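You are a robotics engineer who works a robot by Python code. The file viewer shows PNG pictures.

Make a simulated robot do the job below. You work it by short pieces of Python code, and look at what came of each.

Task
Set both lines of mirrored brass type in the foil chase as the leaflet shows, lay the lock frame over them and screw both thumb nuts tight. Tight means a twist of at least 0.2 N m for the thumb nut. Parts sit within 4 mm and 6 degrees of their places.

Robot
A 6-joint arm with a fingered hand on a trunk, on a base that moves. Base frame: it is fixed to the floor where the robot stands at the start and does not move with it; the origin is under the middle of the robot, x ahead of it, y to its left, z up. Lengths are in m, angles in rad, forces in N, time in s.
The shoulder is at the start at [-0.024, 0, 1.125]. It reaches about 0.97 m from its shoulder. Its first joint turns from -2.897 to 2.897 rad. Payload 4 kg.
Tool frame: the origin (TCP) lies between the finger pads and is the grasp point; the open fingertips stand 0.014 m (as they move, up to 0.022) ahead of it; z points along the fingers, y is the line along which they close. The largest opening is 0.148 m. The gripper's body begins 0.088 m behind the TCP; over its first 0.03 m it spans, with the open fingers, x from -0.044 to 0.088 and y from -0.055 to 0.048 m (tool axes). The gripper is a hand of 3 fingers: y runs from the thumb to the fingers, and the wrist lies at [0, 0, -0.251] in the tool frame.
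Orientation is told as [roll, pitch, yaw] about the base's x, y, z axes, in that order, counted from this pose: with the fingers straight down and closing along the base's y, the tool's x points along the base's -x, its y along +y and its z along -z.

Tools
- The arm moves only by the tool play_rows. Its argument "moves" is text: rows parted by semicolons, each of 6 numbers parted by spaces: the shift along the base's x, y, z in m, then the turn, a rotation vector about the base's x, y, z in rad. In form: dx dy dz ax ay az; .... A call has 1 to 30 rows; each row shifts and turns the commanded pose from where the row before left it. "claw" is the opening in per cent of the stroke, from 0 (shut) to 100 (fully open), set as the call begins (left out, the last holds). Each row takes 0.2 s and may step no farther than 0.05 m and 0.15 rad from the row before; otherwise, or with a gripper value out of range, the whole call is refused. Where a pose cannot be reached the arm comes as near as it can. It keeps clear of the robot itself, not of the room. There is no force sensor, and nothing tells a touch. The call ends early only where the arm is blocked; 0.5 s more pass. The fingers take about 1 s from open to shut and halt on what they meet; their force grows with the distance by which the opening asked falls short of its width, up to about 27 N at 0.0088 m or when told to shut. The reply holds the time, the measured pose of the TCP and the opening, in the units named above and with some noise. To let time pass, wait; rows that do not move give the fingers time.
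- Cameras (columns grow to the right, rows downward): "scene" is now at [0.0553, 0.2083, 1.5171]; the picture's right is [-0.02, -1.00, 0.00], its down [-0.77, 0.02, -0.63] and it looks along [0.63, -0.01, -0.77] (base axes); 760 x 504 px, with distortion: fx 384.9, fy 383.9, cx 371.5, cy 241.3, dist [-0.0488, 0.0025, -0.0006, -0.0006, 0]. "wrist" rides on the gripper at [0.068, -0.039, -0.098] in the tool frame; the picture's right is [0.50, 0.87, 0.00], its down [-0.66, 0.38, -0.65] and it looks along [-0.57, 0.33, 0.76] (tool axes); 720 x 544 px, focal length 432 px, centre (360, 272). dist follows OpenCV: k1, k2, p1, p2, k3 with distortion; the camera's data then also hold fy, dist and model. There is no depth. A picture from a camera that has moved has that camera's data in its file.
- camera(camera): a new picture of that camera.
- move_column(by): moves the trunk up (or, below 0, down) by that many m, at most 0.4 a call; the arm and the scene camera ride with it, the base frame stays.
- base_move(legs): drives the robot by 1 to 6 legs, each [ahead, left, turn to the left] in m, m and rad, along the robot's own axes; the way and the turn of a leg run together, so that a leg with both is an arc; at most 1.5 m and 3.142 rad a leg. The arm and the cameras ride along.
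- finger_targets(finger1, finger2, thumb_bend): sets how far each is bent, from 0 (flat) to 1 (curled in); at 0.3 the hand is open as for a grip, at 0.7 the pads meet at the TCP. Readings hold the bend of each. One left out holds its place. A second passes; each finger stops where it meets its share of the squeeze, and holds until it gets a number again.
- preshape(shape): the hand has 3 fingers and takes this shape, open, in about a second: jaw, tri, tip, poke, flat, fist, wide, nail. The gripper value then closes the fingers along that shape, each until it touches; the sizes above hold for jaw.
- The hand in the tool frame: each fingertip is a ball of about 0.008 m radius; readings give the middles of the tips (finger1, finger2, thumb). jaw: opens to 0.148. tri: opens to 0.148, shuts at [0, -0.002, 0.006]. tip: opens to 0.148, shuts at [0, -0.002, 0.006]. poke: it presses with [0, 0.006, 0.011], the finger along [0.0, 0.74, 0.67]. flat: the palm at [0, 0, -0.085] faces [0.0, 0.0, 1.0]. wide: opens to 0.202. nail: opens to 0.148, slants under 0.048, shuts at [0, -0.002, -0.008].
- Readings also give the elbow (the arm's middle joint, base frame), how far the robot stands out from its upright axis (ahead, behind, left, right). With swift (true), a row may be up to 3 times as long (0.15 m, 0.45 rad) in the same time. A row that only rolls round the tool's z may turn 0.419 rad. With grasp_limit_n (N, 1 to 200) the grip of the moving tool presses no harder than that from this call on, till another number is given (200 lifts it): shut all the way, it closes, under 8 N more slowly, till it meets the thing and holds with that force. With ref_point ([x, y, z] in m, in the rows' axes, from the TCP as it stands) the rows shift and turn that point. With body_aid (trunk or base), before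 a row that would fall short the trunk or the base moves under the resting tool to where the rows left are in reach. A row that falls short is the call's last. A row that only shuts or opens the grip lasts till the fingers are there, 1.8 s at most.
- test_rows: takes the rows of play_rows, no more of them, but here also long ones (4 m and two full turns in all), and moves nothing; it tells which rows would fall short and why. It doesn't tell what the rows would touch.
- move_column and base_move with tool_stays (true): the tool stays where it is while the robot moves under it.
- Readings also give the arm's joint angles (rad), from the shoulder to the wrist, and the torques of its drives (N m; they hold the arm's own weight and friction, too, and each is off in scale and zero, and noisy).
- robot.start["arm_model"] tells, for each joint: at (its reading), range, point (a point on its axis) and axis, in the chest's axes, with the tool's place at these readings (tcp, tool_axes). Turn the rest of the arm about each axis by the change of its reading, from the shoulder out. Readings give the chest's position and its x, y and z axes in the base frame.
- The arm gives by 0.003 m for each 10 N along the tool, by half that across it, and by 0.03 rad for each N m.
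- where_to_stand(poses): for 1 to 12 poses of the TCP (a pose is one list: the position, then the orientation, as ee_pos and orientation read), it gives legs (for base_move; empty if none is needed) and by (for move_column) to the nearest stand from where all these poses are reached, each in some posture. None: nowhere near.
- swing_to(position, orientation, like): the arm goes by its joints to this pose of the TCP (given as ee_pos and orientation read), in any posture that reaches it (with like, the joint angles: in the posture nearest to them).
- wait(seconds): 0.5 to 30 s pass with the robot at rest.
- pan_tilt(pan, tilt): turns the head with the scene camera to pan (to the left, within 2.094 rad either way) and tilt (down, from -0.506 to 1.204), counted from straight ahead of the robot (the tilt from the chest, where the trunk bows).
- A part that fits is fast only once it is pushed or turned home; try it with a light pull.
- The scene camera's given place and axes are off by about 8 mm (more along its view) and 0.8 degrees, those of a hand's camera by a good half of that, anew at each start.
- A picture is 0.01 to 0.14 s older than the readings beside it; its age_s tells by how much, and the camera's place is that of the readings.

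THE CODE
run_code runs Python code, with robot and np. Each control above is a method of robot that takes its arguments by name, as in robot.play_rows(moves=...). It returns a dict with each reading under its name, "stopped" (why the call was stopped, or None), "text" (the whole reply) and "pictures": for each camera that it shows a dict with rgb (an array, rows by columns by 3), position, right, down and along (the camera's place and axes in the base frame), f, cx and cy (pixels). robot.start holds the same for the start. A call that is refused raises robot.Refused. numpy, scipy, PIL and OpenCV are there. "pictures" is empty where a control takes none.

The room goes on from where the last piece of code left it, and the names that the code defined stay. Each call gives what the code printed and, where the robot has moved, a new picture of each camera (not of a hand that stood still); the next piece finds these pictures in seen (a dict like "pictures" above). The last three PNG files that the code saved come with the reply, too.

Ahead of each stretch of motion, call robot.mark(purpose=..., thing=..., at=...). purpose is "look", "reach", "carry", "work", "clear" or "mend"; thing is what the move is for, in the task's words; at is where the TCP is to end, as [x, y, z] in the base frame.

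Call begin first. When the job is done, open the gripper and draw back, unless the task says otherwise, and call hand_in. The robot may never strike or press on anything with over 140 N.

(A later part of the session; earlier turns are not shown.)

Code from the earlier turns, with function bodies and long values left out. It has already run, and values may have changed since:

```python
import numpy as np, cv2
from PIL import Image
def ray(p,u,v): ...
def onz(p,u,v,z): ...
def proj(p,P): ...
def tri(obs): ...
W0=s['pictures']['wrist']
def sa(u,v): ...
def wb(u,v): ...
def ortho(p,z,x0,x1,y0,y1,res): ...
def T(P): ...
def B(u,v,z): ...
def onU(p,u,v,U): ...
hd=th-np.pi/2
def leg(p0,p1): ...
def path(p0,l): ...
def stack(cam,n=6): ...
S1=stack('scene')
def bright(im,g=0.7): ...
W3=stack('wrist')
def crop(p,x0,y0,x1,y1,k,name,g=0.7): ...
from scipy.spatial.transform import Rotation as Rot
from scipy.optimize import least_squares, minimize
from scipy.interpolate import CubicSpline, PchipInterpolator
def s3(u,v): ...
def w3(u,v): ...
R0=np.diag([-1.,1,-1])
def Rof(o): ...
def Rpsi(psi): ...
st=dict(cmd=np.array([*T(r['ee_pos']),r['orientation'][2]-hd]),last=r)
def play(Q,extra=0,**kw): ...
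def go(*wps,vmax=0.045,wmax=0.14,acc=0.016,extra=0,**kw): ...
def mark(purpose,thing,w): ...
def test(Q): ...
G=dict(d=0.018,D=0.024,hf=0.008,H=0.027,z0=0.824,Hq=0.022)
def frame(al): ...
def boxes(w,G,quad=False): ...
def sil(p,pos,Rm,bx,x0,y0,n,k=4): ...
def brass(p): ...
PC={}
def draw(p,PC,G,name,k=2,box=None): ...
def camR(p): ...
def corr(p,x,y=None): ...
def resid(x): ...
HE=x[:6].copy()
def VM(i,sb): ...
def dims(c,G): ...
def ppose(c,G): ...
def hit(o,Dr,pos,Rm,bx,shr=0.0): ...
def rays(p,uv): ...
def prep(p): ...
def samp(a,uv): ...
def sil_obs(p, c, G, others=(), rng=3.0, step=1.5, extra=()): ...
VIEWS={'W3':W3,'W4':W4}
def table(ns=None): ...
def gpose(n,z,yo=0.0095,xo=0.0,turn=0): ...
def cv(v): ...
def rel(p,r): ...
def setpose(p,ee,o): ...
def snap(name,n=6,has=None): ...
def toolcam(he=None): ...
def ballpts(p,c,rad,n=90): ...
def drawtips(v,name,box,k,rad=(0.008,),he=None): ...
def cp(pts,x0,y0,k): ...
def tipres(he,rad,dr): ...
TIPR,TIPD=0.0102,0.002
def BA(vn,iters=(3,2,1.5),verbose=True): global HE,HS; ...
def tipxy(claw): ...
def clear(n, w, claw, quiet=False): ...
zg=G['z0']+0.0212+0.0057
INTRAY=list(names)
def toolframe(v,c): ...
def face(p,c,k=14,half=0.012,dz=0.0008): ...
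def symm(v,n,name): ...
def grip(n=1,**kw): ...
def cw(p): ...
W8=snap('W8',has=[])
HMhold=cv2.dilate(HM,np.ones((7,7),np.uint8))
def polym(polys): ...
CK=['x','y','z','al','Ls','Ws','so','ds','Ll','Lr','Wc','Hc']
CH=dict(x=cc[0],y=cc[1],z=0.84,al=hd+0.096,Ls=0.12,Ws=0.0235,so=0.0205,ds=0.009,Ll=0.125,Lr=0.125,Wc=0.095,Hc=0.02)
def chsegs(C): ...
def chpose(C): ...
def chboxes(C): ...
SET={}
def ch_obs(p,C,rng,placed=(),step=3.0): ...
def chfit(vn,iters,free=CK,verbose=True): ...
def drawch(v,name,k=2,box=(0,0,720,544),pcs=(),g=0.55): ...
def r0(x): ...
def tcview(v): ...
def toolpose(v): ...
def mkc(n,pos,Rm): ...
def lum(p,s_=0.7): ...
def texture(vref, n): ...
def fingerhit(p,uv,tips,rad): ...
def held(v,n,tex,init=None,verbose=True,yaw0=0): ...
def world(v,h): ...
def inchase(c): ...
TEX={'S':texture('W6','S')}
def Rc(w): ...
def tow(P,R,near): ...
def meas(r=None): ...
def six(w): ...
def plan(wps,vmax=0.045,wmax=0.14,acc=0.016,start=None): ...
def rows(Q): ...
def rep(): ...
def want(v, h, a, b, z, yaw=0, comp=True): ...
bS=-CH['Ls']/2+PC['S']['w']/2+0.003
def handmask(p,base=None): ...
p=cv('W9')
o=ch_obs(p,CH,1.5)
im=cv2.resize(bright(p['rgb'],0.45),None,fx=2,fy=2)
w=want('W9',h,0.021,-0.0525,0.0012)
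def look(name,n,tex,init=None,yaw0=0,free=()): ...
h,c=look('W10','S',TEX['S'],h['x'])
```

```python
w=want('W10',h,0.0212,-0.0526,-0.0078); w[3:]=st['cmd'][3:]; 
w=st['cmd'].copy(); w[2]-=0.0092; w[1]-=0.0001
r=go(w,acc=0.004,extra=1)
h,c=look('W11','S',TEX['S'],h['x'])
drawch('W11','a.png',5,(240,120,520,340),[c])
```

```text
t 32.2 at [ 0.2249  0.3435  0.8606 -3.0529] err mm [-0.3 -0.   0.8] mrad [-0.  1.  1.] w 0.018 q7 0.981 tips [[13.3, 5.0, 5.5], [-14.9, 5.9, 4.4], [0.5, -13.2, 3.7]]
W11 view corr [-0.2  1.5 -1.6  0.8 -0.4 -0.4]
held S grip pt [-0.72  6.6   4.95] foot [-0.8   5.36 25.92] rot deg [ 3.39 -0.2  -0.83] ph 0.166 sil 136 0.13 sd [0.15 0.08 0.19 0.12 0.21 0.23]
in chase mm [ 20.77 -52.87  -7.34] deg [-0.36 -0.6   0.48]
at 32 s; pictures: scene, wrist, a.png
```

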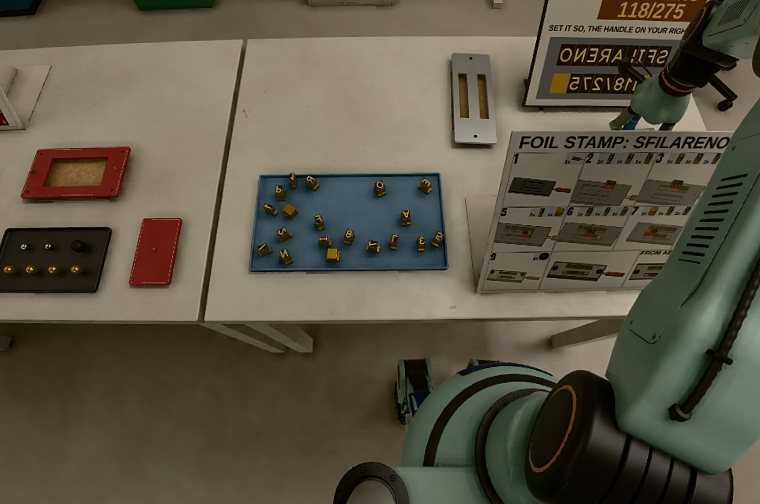

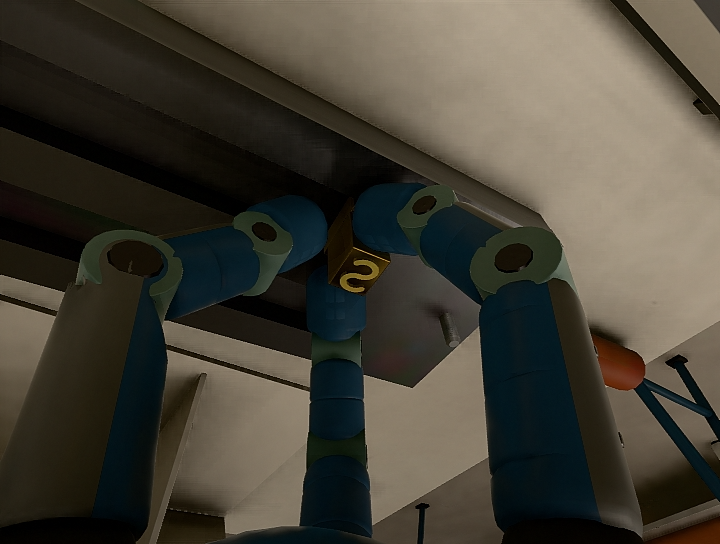

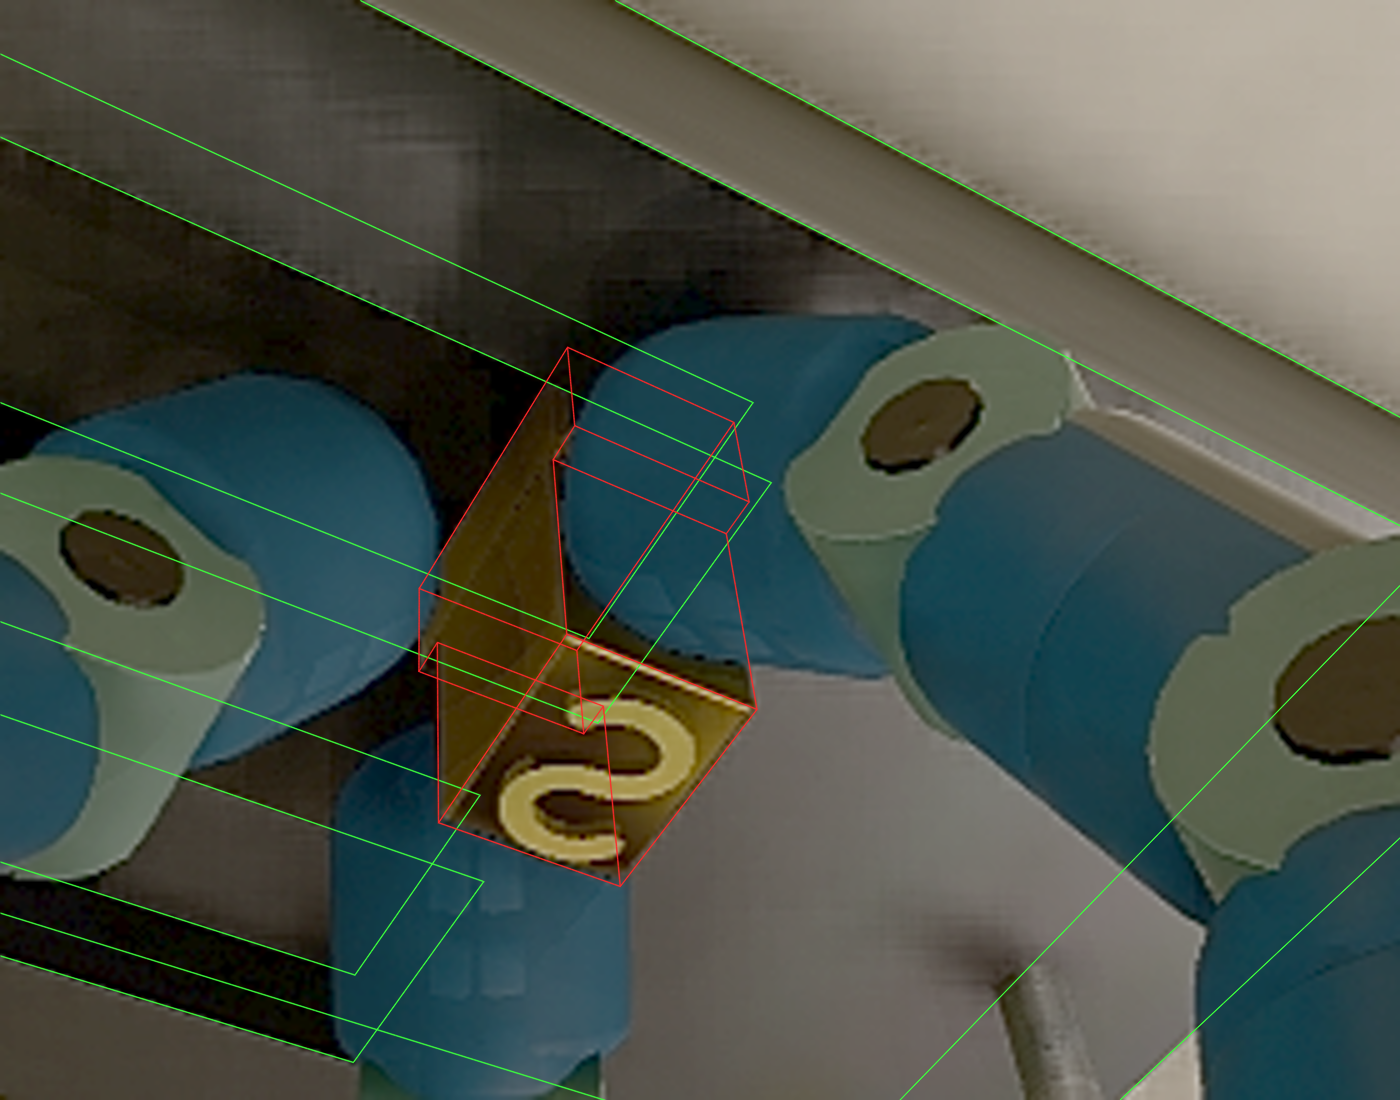

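```python
w=st['cmd'].copy(); w[2]-=0.0009
r=go(w)
mark('clear','brass type S',w)
r=grip(claw=22)
h,c=look('W12','S',TEX['S'],h['x']+[0,0.002,0.002,0,0,0])
drawch('W12','a.png',5,(240,120,520,340),[c])
```

```text
t 34.8 at [ 0.2255  0.3435  0.8586 -3.0529] err mm [ 0.3  0.1 -0.3] mrad [-0.  1.  1.] w 0.018 q7 0.981 tips [[13.3, 5.0, 5.5], [-14.9, 5.9, 4.4], [0.5, -13.2, 3.7]]
t 35.7 at [ 0.2255  0.3435  0.8589 -3.0529] err mm [0.3 0.1 0. ] mrad [-0.  1.  1.] w 0.0312 q7 0.981 tips [[21.1, 11.8, 6.1], [-20.9, 13.2, 5.7], [-0.1, -24.0, 5.9]]
tips [[0.0211, 0.0118, 0.0061], [-0.0209, 0.0132, 0.0057], [-0.0001, -0.024, 0.0059]] [0.61, 0.61, 0.62] None
W12 view corr [-0.7  1.3 -0.9  0.6 -0.  -0.1]
held S grip pt [-0.85  7.89  6.82] foot [-1.11  6.51 27.77] rot deg [ 3.79 -0.7  -0.49] ph 0.163 sil 115 0.13 sd [0.15 0.09 0.19 0.19 0.21 0.24]
in chase mm [ 20.48 -54.05 -10.05] deg [ 0.02 -0.11  0.15]
at 36 s; pictures: scene, wrist, a.png
```

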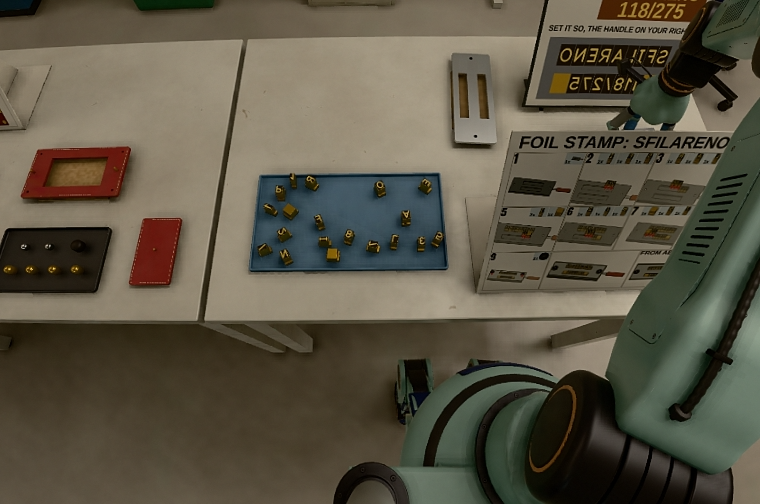

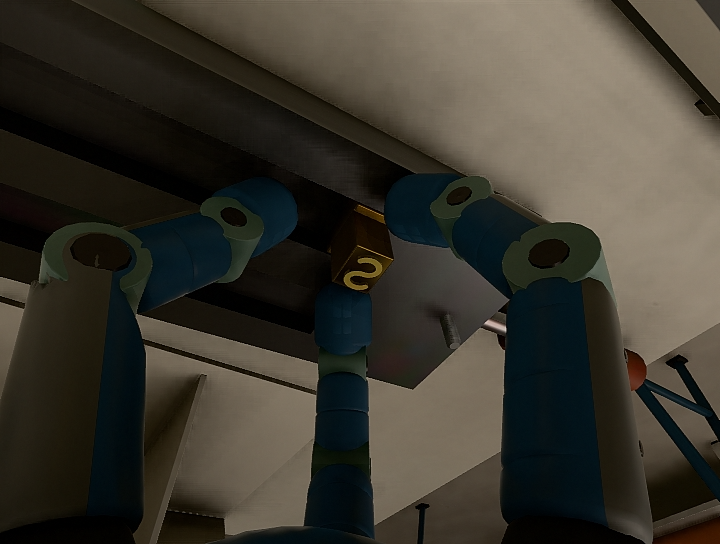

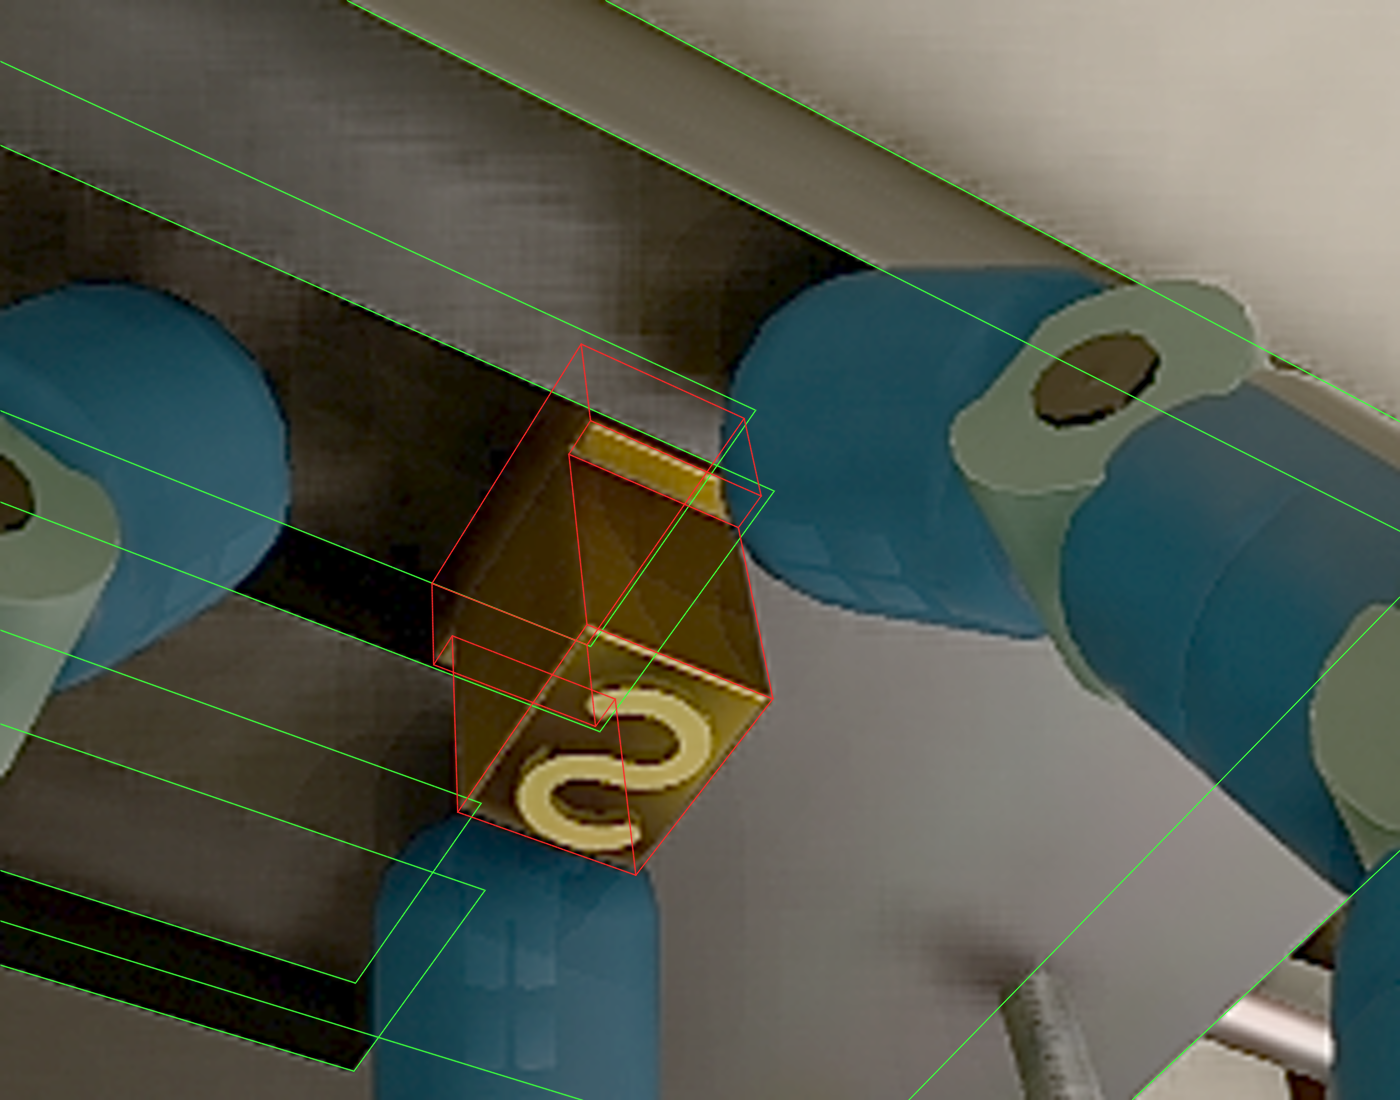

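```python
def seat(n,c):
    a,b=inchase(c); cp_,Rch=chpose(CH); al=CH['al']+b[2]; P=cp_+Rch@[a[0],a[1],-CH['ds']]
    SET[n]=dict(x=P[0],y=P[1],z=P[2],al=al,w=c['w'],q=c['q'],a=a[0],b=a[1])
seat('S',c)
tc=toolcam()
for nm,uv in dict(DIP22=(234,217),PIP22=(100,251),DIPhold=(264,231),PIPhold=(135,258),DIPopen=(27,135),PIPopen=(8,244)).items():
    o,d=ray(tc,*uv); print(nm,[(o+d*(t-o[0])/d[0])*1000 for t in(0.009,0.0105)])
# card, from the head camera
S12=stack('scene',8)
src=np.float32([[535,5],[700,5],[690,100],[525,100]])
crop(S1,385,110,510,160,12,'a.png',0.8); crop(W0,50,210,180,400,7,'b.png',0.6)
crop(S12,520,10,720,110,8,'c.png',0.8)
```

```text
DIP22 [array([  9.    , -33.9299, -13.8877]), array([ 10.5   , -34.0009, -15.9198])]
PIP22 [array([  9.    , -53.8257, -40.146 ]), array([ 10.5   , -53.4463, -41.5836])]
DIPhold [array([  9.    , -26.0057, -14.2896]), array([ 10.5   , -26.2562, -16.3126])]
PIPhold [array([  9.    , -48.131 , -38.7132]), array([ 10.5   , -47.8805, -40.1832])]
DIPopen [array([  9.    , -78.1465, -16.2897]), array([ 10.5   , -77.2164, -18.2674])]
PIPopen [array([  9.    , -65.7463, -45.8289]), array([ 10.5   , -65.097 , -47.1378])]
at 36 s; pictures: a.png, b.png, c.png
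```

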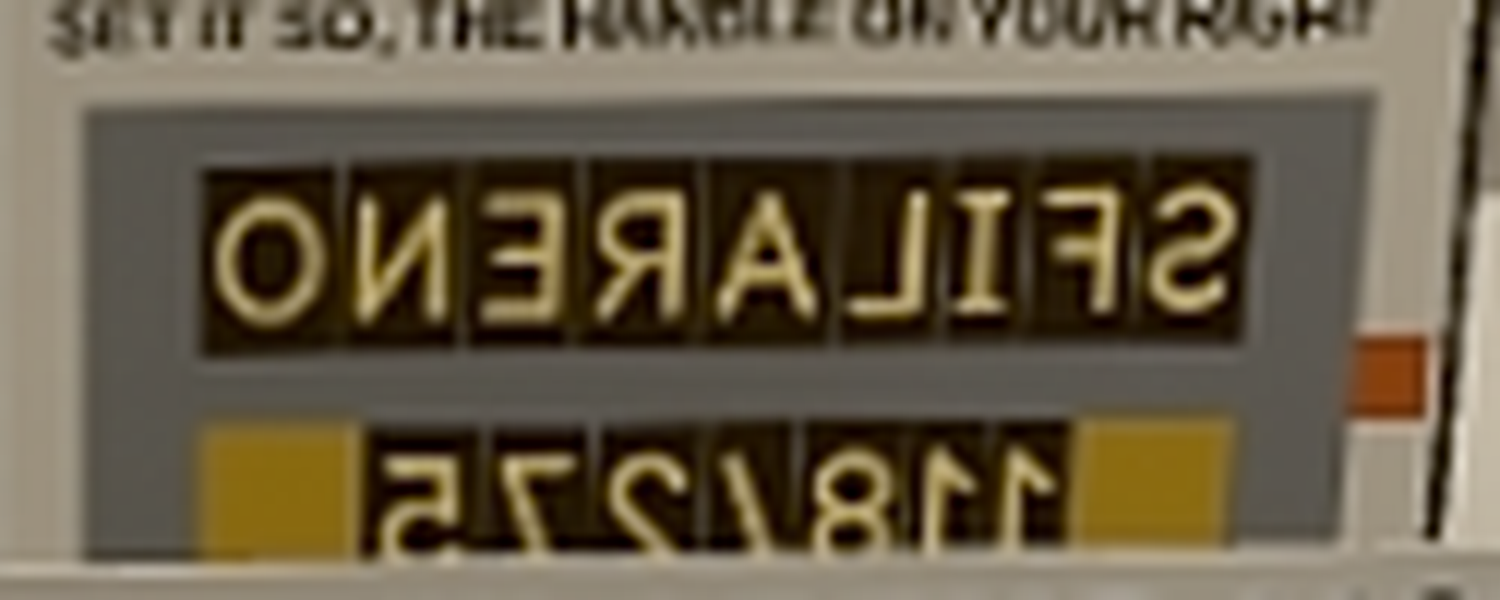

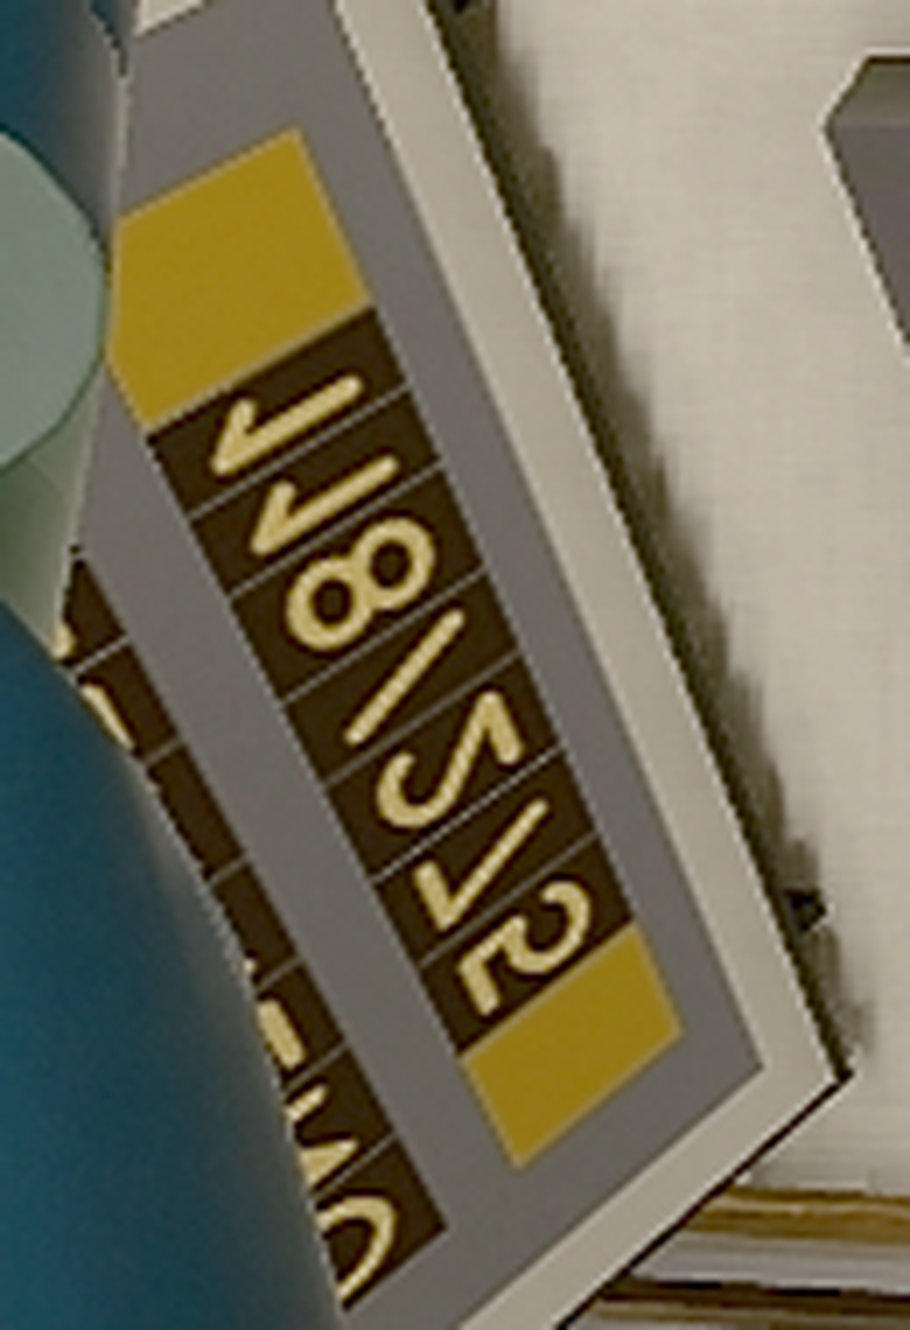

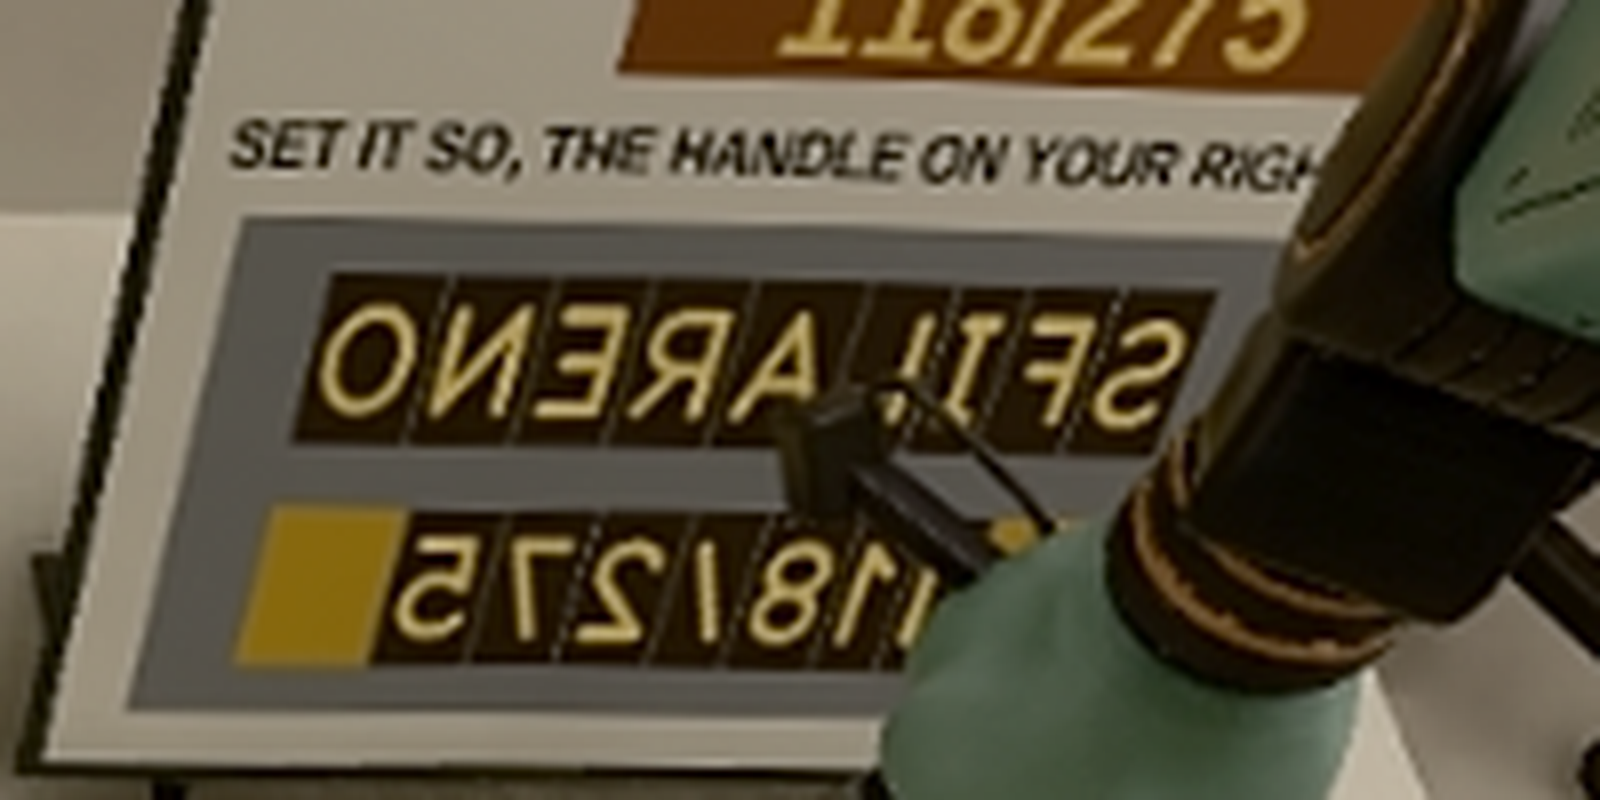

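```python
def tipxy(claw):
    r_=0.0078+claw*0.00074
    return np.array([[.866*r_,.5*r_],[-.866*r_,.5*r_],[0,-r_]])
def clear(n,w,claw,pool=None):
    R=Rc(six(w)); P=B(*w[:3]); out=[]
    for t in tipxy(claw):
        u=t/np.linalg.norm(t); best=(1,'')
        for s_ in(0,.003,.006,.009,.012,.018):
            c=P+R@np.r_[t+u*(TIPD+s_*0.42),0.0057-s_*0.91]
            for m in (pool or INTRAY):
                if m==n: continue
                pos,Rm=ppose(PC[m],G); l=(c-pos)@Rm
                for lo,hi in boxes(PC[m]['w'],G,PC[m]['q']):
                    d=np.linalg.norm(l-np.clip(l,lo,hi))-0.0103
                    if d<best[0]: best=(d,m)
        out.append('%.1f %s'%(best[0]*1000,best[1]))
    return out
pool=list(INTRAY)
for n in ['F','I','L','A','R','E','N','O','Qa','Qb','one_a','one_b','eight','slash','two','seven','five']:
    print(n,clear(n,gpose(n,zg,0.0085),20,pool),'| flipped',clear(n,gpose(n,zg,0.0085,turn=np.pi),20,pool))
    pool.remove(n)
```

```text
F ['29.2 Qa', '4.0 I', '11.2 two'] | flipped ['-0.3 I', '20.2 Qa', '29.3 eight']
I ['23.8 Qb', '2.2 eight', '-4.8 Qb'] | flipped ['2.6 Qb', '20.2 Qb', '35.2 eight']
L ['12.0 seven', '11.4 A', '-3.7 three'] | flipped ['5.6 A', '20.8 seven', '0.4 seven']
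A ['19.1 three', '31.5 O', '30.7 five'] | flipped ['36.7 E', '11.2 three', '40.7 seven']
R ['2.4 one_a', '40.8 one_a', '15.5 Qa'] | flipped ['38.3 one_a', '-3.6 one_a', '39.0 one_a']
E ['57.0 O', '78.1 five', '49.7 O'] | flipped ['67.4 five', '44.9 O', '93.3 O']
N ['-0.4 two', '44.3 slash', '15.9 slash'] | flipped ['41.1 slash', '4.1 two', '28.2 two']
O ['109.9 eight', '85.8 eight', '66.1 eight'] | flipped ['75.4 eight', '104.4 eight', '113.7 three']
Qa ['9.3 one_b', '15.2 P', '25.2 two'] | flipped ['23.4 P', '5.1 two', '-1.0 P']
Qb ['36.7 eight', '10.8 eight', '53.4 eight'] | flipped ['20.6 eight', '40.9 eight', '8.7 eight']
one_a ['1.2 P', '30.1 P', '42.6 P'] | flipped ['33.1 P', '10.3 P', '7.2 P']
one_b ['22.6 P', '21.2 P', '30.7 two'] | flipped ['18.0 two', '28.8 P', '-10.3 P']
eight ['28.7 seven', '26.0 seven', '58.7 seven'] | flipped ['33.0 seven', '35.0 seven', '-8.4 seven']
slash ['44.9 two', '0.6 two', '39.7 two'] | flipped ['4.1 two', '45.8 two', '27.8 two']
two ['75.1 P', '52.5 P', '96.3 P'] | flipped ['62.5 P', '81.1 P', '35.9 P']
seven ['91.1 three', '43.3 three', '82.9 three'] | flipped ['47.5 three', '92.9 three', '66.2 three']
five ['-2.5 three', '28.7 three', '43.2 three'] | flipped ['32.8 three', '7.4 three', '6.9 three']
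at 36 s; pictures: none, as the robot has not moved
```

```python
def snap(name,n=6,has=None):
    p=stack('wrist',n); r=st['last']; p['read']={k:v for k,v in r.items() if k not in('pictures','text')}; p['cmd']=st['cmd'].copy(); prep(p); p['y']=np.zeros(6); p['has']=list(INTRAY if has is None else has); VIEWS[name]=p
    p['given']={k:p[k] for k in('position','right','down','along')}; p['rel']=rel(p,r); setpose(p,r['ee_pos'],r['orientation']); p['sig']=(0.0005,0.0012); return p
for v in('W4','W5','W6'): VIEWS[v]['sig']=(0.0005,0.0012)
W3['sig']=(0.0015,0.002)
TV=['W3','W4','W5','W6']
def topick(w):
    c=st['cmd']; f=lambda t:c[3]+(w[3]-c[3])*t
    mid=(0.66,0.325,0.935,f(0.6)) if w[0]>0.7 else (0.66,0.31,0.935,f(0.75))
    return [(c[0],c[1],c[2]+0.024,*c[3:]),(c[0]+0.035,c[1],c[2]+0.052,f(0.04),c[4]/2,c[5]/2),(0.48,0.338,0.935,f(0.33)),mid,(w[0]+(mid[0]-w[0])*0.12,w[1]+(mid[1]-w[1])*0.12,w[2]+0.03,f(0.97)),w]
w=gpose('F',zg+0.024,0.0085); wps=topick(w); Q=plan(wps,acc=0.012); print(len(Q)); test(Q)
mark('reach','brass type F',gpose('F',zg,0.0085))
r=go(*wps,acc=0.012)
snap('F1'); TV.append('F1'); BA(TV,(5,2.5,1.5)); table(['F','I','two'])
draw(cv('F1'),{k:PC[k] for k in INTRAY},G,'a.png',2)
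```

```text
22
every row is in reach
fingertips at the last pose, as now bent (base frame): [[1.167, 0.388, 0.868], [1.134, 0.414, 0.868], [1.174, 0.429, 0.868]]
t 40.4 at [ 0.8489  0.1512  0.8744 -2.7164] err mm [ 1.3 -0.  -0.1] mrad [3. 3. 0.] w 0.032 q7 2.032 tips [[21.1, 11.8, 6.1], [-20.9, 13.2, 5.7], [-0.1, -24.0, 5.9]]
n 4157 mad px 0.19 HE [ 0.0057 -0.0004 -0.0079  0.0028  0.004   0.0068] sd [0.0005 0.0005 0.001  0.0007 0.002  0.0023] cam [ 0.0754 -0.037  -0.1037]
{'d': 0.01692, 'D': 0.02279, 'hf': 0.00963, 'H': 0.02781, 'z0': 0.82361, 'Hq': 0.02173, 'bias': -0.40825} sd z0 0.0009
W3 [-1.6  0.6 -1.8  0.2  0.3  0.5] 317 0.22
W4 [ 0.2  0.   0.1 -0.4  0.3  1.3] 1076 0.19
W5 [ 0.8  0.2  0.2 -0.2  1.  -0.8] 765 0.19
W6 [-0.5 -0.1 -0.1 -0.2 -1.2 -1.4] 794 0.17
F1 [-0.3 -0.2  0.1  0.6  0.2  0.6] 1205 0.2
F      [0.8401 0.1546] al 24.5 w 12.19
I      [0.8291 0.1153] al 91.9 w 9.13
two    [0.9047 0.1294] al 125.2 w 12.83
at 40 s; pictures: scene, wrist, a.png
```

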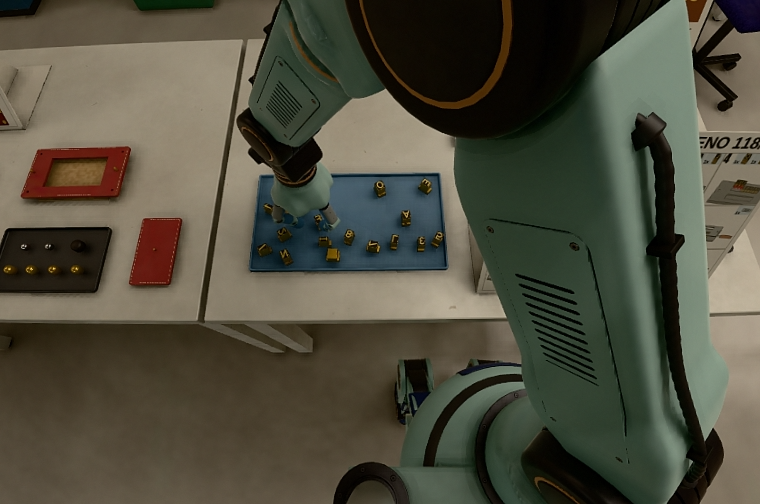

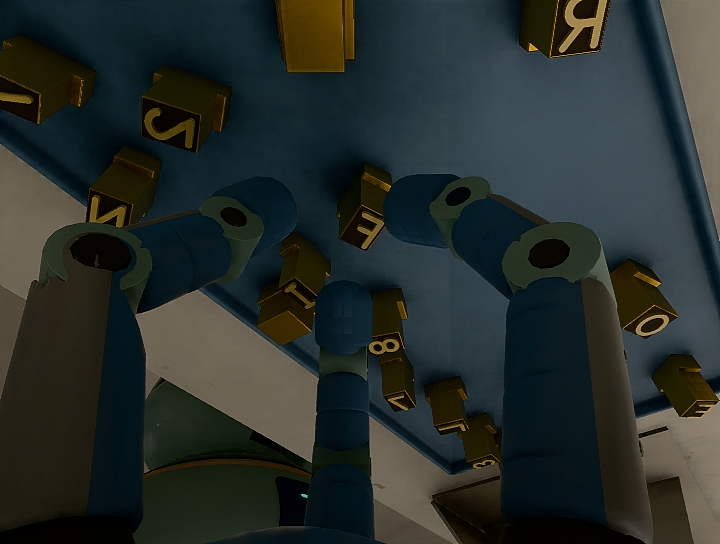

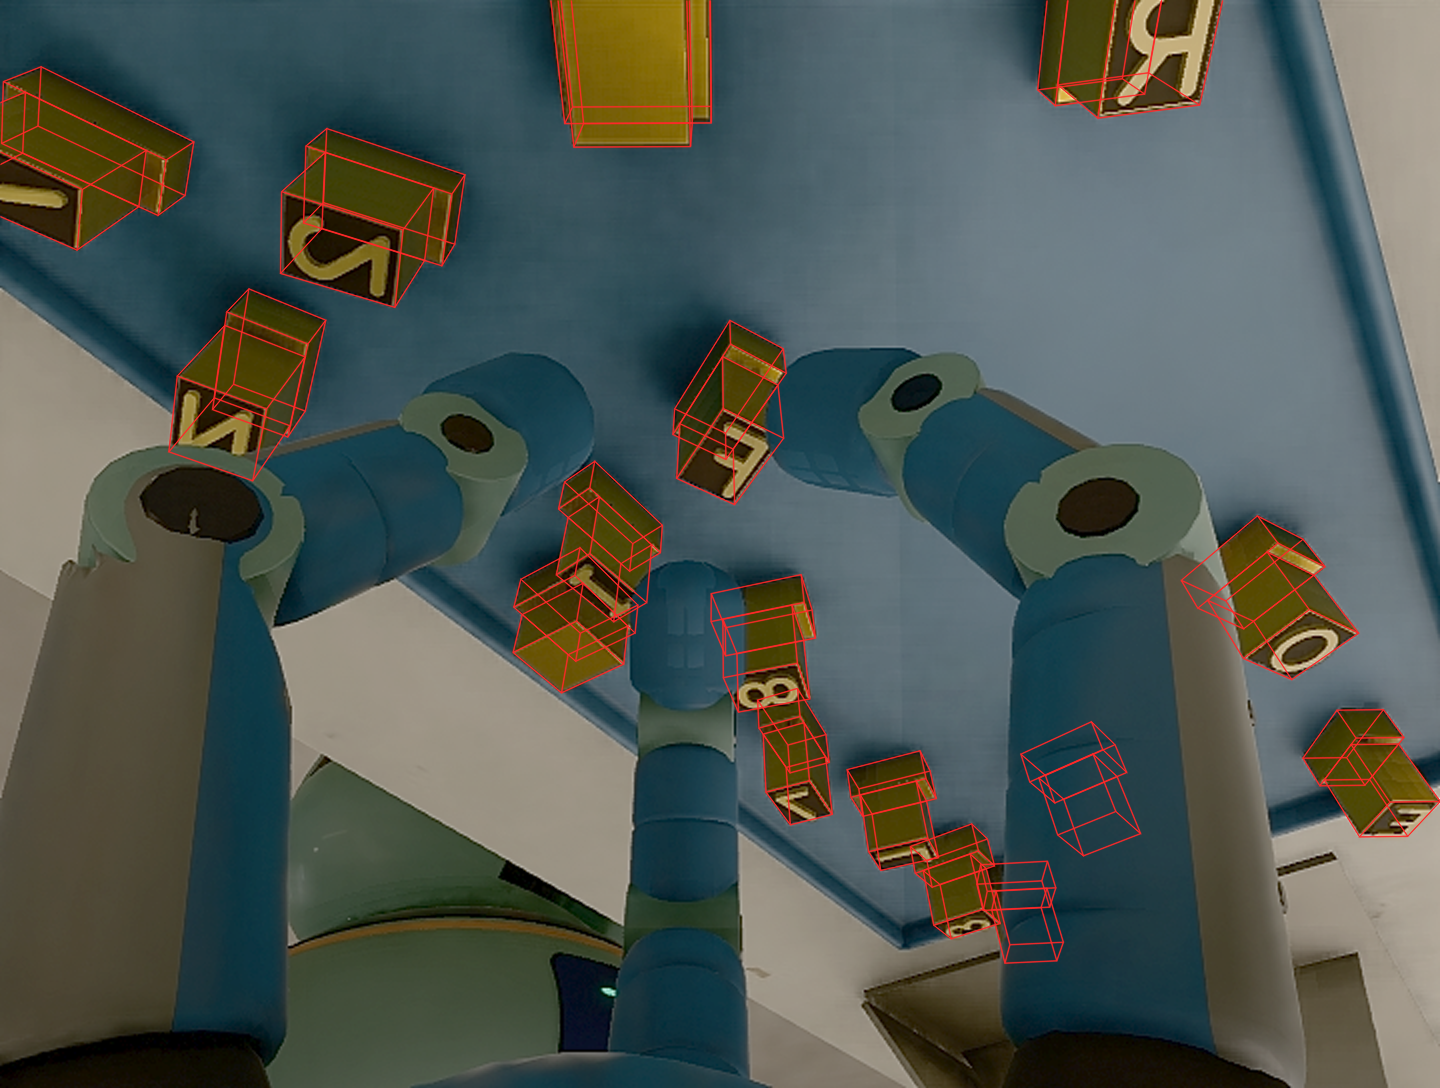

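```python
def comp(v,w):
    t0,R0_=toolpose(v); e=tow(t0,R0_,st['cmd'][3])-VIEWS[v]['cmd']; return six(w)-e*[1,1,1,1,.5,.5]
def viewfit(v,n=None):
    # pose of one view against the sorts in the tray; then the pose of sort n in it
    p=VIEWS[v]
    for rng in(5,2.5,1.5):
        q=cv(v); obs=[(m,sil_obs(q,PC[m],G,[PC[k] for k in p['has'] if k!=m],rng)) for m in p['has']]; obs=[(m,o) for m,o in obs if o is not None and len(o[0])>10]
        X=np.vstack([(o[0]@dims(PC[m],G))@ppose(PC[m],G)[1].T+ppose(PC[m],G)[0] for m,o in obs]); N=np.vstack([o[1] for m,o in obs]); TG=np.vstack([o[2] for m,o in obs])
        def res(y):
            e=(((proj(corr(p,HE,y),X)-TG)*N).sum(1)+G['bias'])/0.35; return np.r_[np.sign(e)*np.sqrt(2*np.log1p(e*e/2))*0.6,y/np.repeat(p['sig'],3)]
        p['y']=least_squares(res,p['y'],x_scale=1e-3).x
    q=cv(v); o=dict(obs).get(n)
    if o is not None:
        X=(o[0]@dims(PC[n],G))@ppose(PC[n],G)[1].T+ppose(PC[n],G)[0]; e=((proj(q,X)-o[2])*o[1]).sum(1)+G['bias']
        a,b=toolframe(v,PC[n]); print(v,'corr',np.round(p['y']*1000,1),n,'n',len(e),'mad %.2f'%np.median(np.abs(e)),'in tool',np.round(a*1000,1),'yaw %.1f'%np.degrees(np.arctan2(b[1,0],b[0,0])))
w=comp('F1',gpose('F',zg,0.009)); r=go(w,acc=0.012)
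snap('F2'); viewfit('F2','F'); TEX['F']=texture('F2','F')
r=grip(claw=8,grasp_limit_n=5)
snap('F3'); h=held('F3','F',TEX['F'])
crop(VIEWS['F3'],240,140,480,340,5,'a.png',0.5)
```

```text
t 41.4 at [ 0.8489  0.1496  0.8508 -2.7164] err mm [ 1.6 -1.3  0.2] mrad [ 2. -2. -2.] w 0.032 q7 2.058 tips [[21.1, 11.8, 6.1], [-20.9, 13.2, 5.7], [-0.1, -24.0, 5.9]]
F2 corr [ 0.3 -1.3 -0.7  0.5  0.4  0. ] F n 146 mad 0.20 in tool [-0.2  9.3 26.5] yaw -0.1
t 43.0 at [ 0.8491  0.1496  0.8508 -2.7164] err mm [ 1.8 -1.3  0.2] mrad [ 2. -0. -3.] w 0.0157 q7 2.059 tips [[14.2, 4.8, 5.8], [-13.9, 5.3, 5.3], [-0.2, -11.8, 4.2]]
tips [[0.0142, 0.0048, 0.0058], [-0.0139, 0.0053, 0.0053], [-0.0002, -0.0118, 0.0042]] [0.66, 0.66, 0.66] None
held F grip pt [0.06 5.23 5.08] foot [ 0.09  4.48 26.06] rot deg [2.07 0.08 0.65] ph 0.113 sil 137 0.24 sd [0.13 0.07 0.17 0.12 0.19 0.2 ]
at 43 s; pictures: scene, wrist, a.png
```

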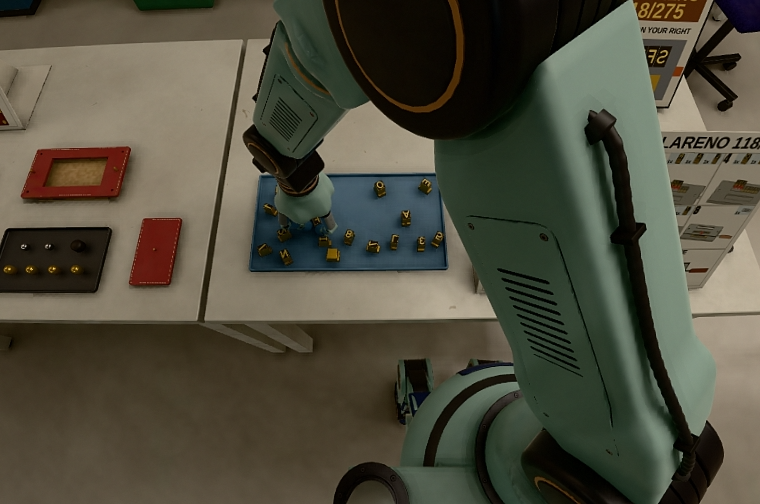

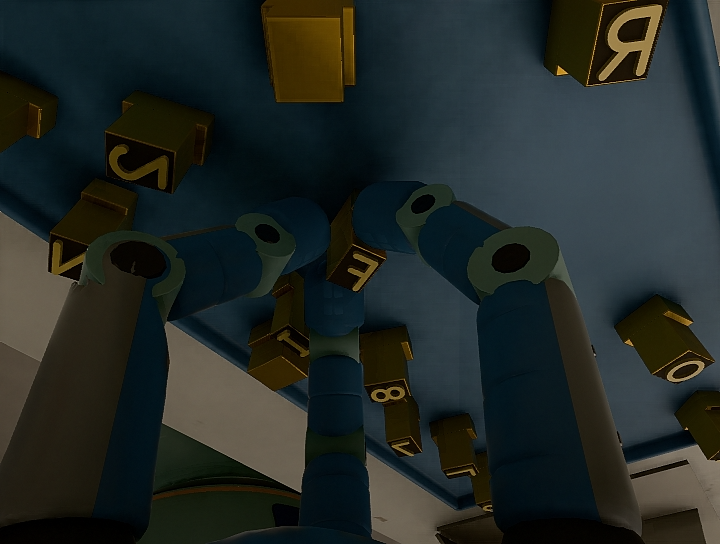

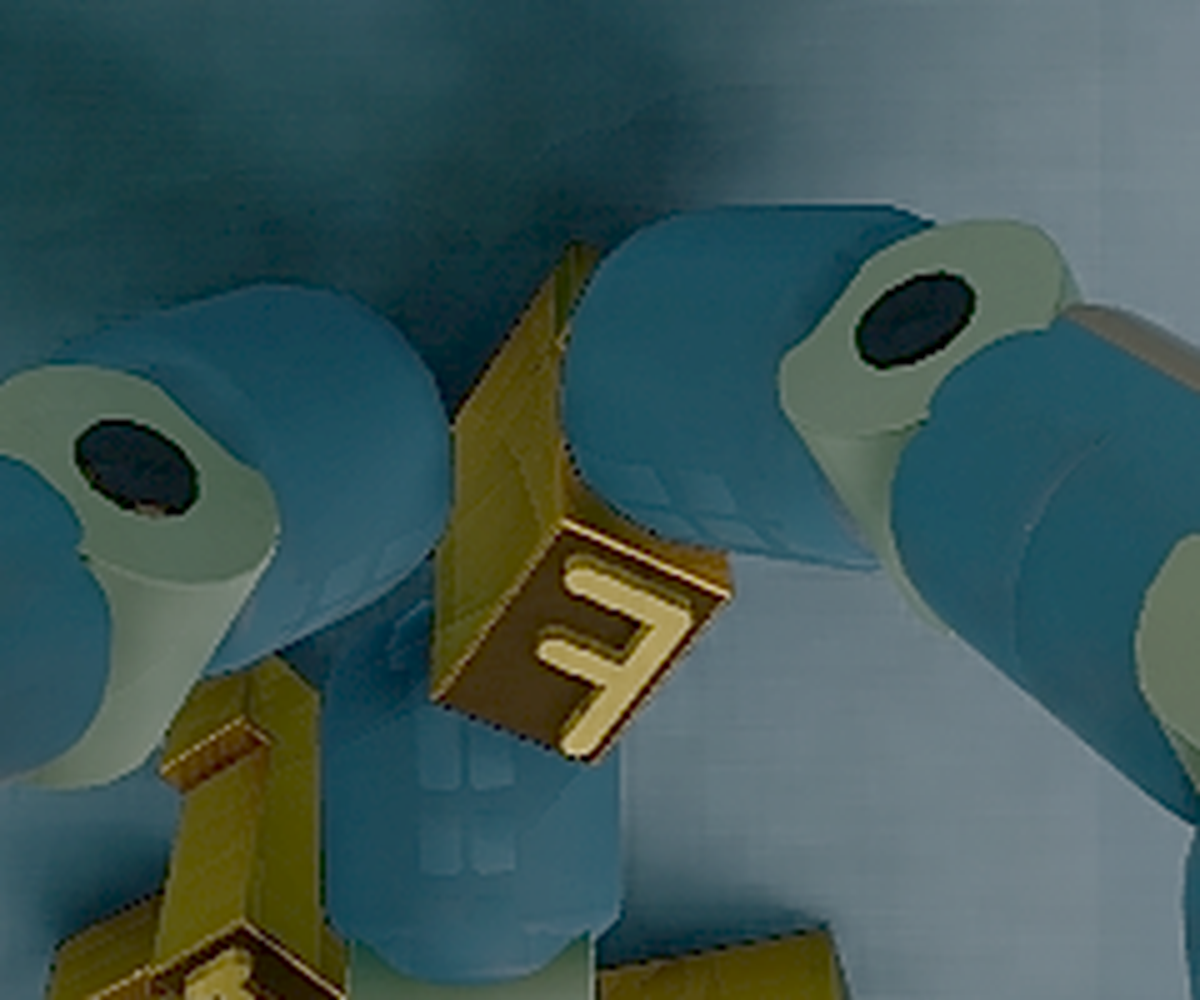

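```python
def toplace(w,down=0.03):
    c=st['cmd']; f=lambda t:c[3]+(w[3]-c[3])*t
    mid=(0.655,0.325,0.94,f(0.45)) if c[0]>0.7 else (0.655,0.31,0.94,f(0.25))
    return [(c[0],c[1],c[2]+0.03,*c[3:]),(c[0]+(mid[0]-c[0])*0.12,c[1]+(mid[1]-c[1])*0.12,c[2]+0.06,f(0.04)),mid,(0.48,0.338,0.935,f(0.75),w[4]/2,w[5]/2),(w[0]+0.012,w[1],w[2]+down,*w[3:]),w]
def nextb(prev,n,gap): return (SET[prev]['b']+PC[prev]['w']/2 if prev else -CH['Ls']/2)+gap+PC[n]['w']/2
LASTC='W12'
def wantff(h,a,b,z,yaw=0):
    v=LASTC; cp_,Rch=chpose(CH); Rw=Rch@frame(yaw)@h['R'].T; t=cp_+Rch@[a,b,z]-Rw@h['pos']
    t0,R0_=toolpose(v); e=tow(t0,R0_,VIEWS[v]['cmd'][3])-VIEWS[v]['cmd']
    return tow(t,Rw,-np.pi+yaw)-e*[1,1,1,.5,.5,.5]
INTRAY.remove('F')
w=wantff(h,0.021,nextb('S','F',0.0045),0.004); wps=toplace(w); print(w,len(plan(wps,acc=0.012)))
mark('carry','brass type F',w-[0.003,0,0.012,0,0,0])
r=go(*wps,acc=0.012,extra=1)
h,c=look('F4','F',TEX['F'],h['x'])
drawch('F4','a.png',5,(240,120,520,340),[c,SET['S']])
```

```text
[ 0.2394  0.3418  0.8715 -3.0354 -0.0187  0.031 ] 22
t 47.6 at [ 0.2409  0.3415  0.8701 -3.0304] err mm [ 1.5 -0.3 -1.4] mrad [ 5. -1.  0.] w 0.0157 q7 0.958 tips [[14.2, 4.8, 5.8], [-13.9, 5.3, 5.3], [-0.2, -11.8, 4.2]]
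F4 view corr [-1.3  0.3  0.2  1.3 -0.1  0.5]
held F grip pt [0.57 5.   4.69] foot [ 0.93  4.23 25.67] rot deg [2.11 0.98 0.13] ph 0.139 sil 88 0.31 sd [0.17 0.09 0.2  0.21 0.24 0.22]
in chase mm [ 22.18 -36.29   3.99] deg [ 0.04 -0.93  0.86]
at 48 s; pictures: scene, wrist, a.png
```

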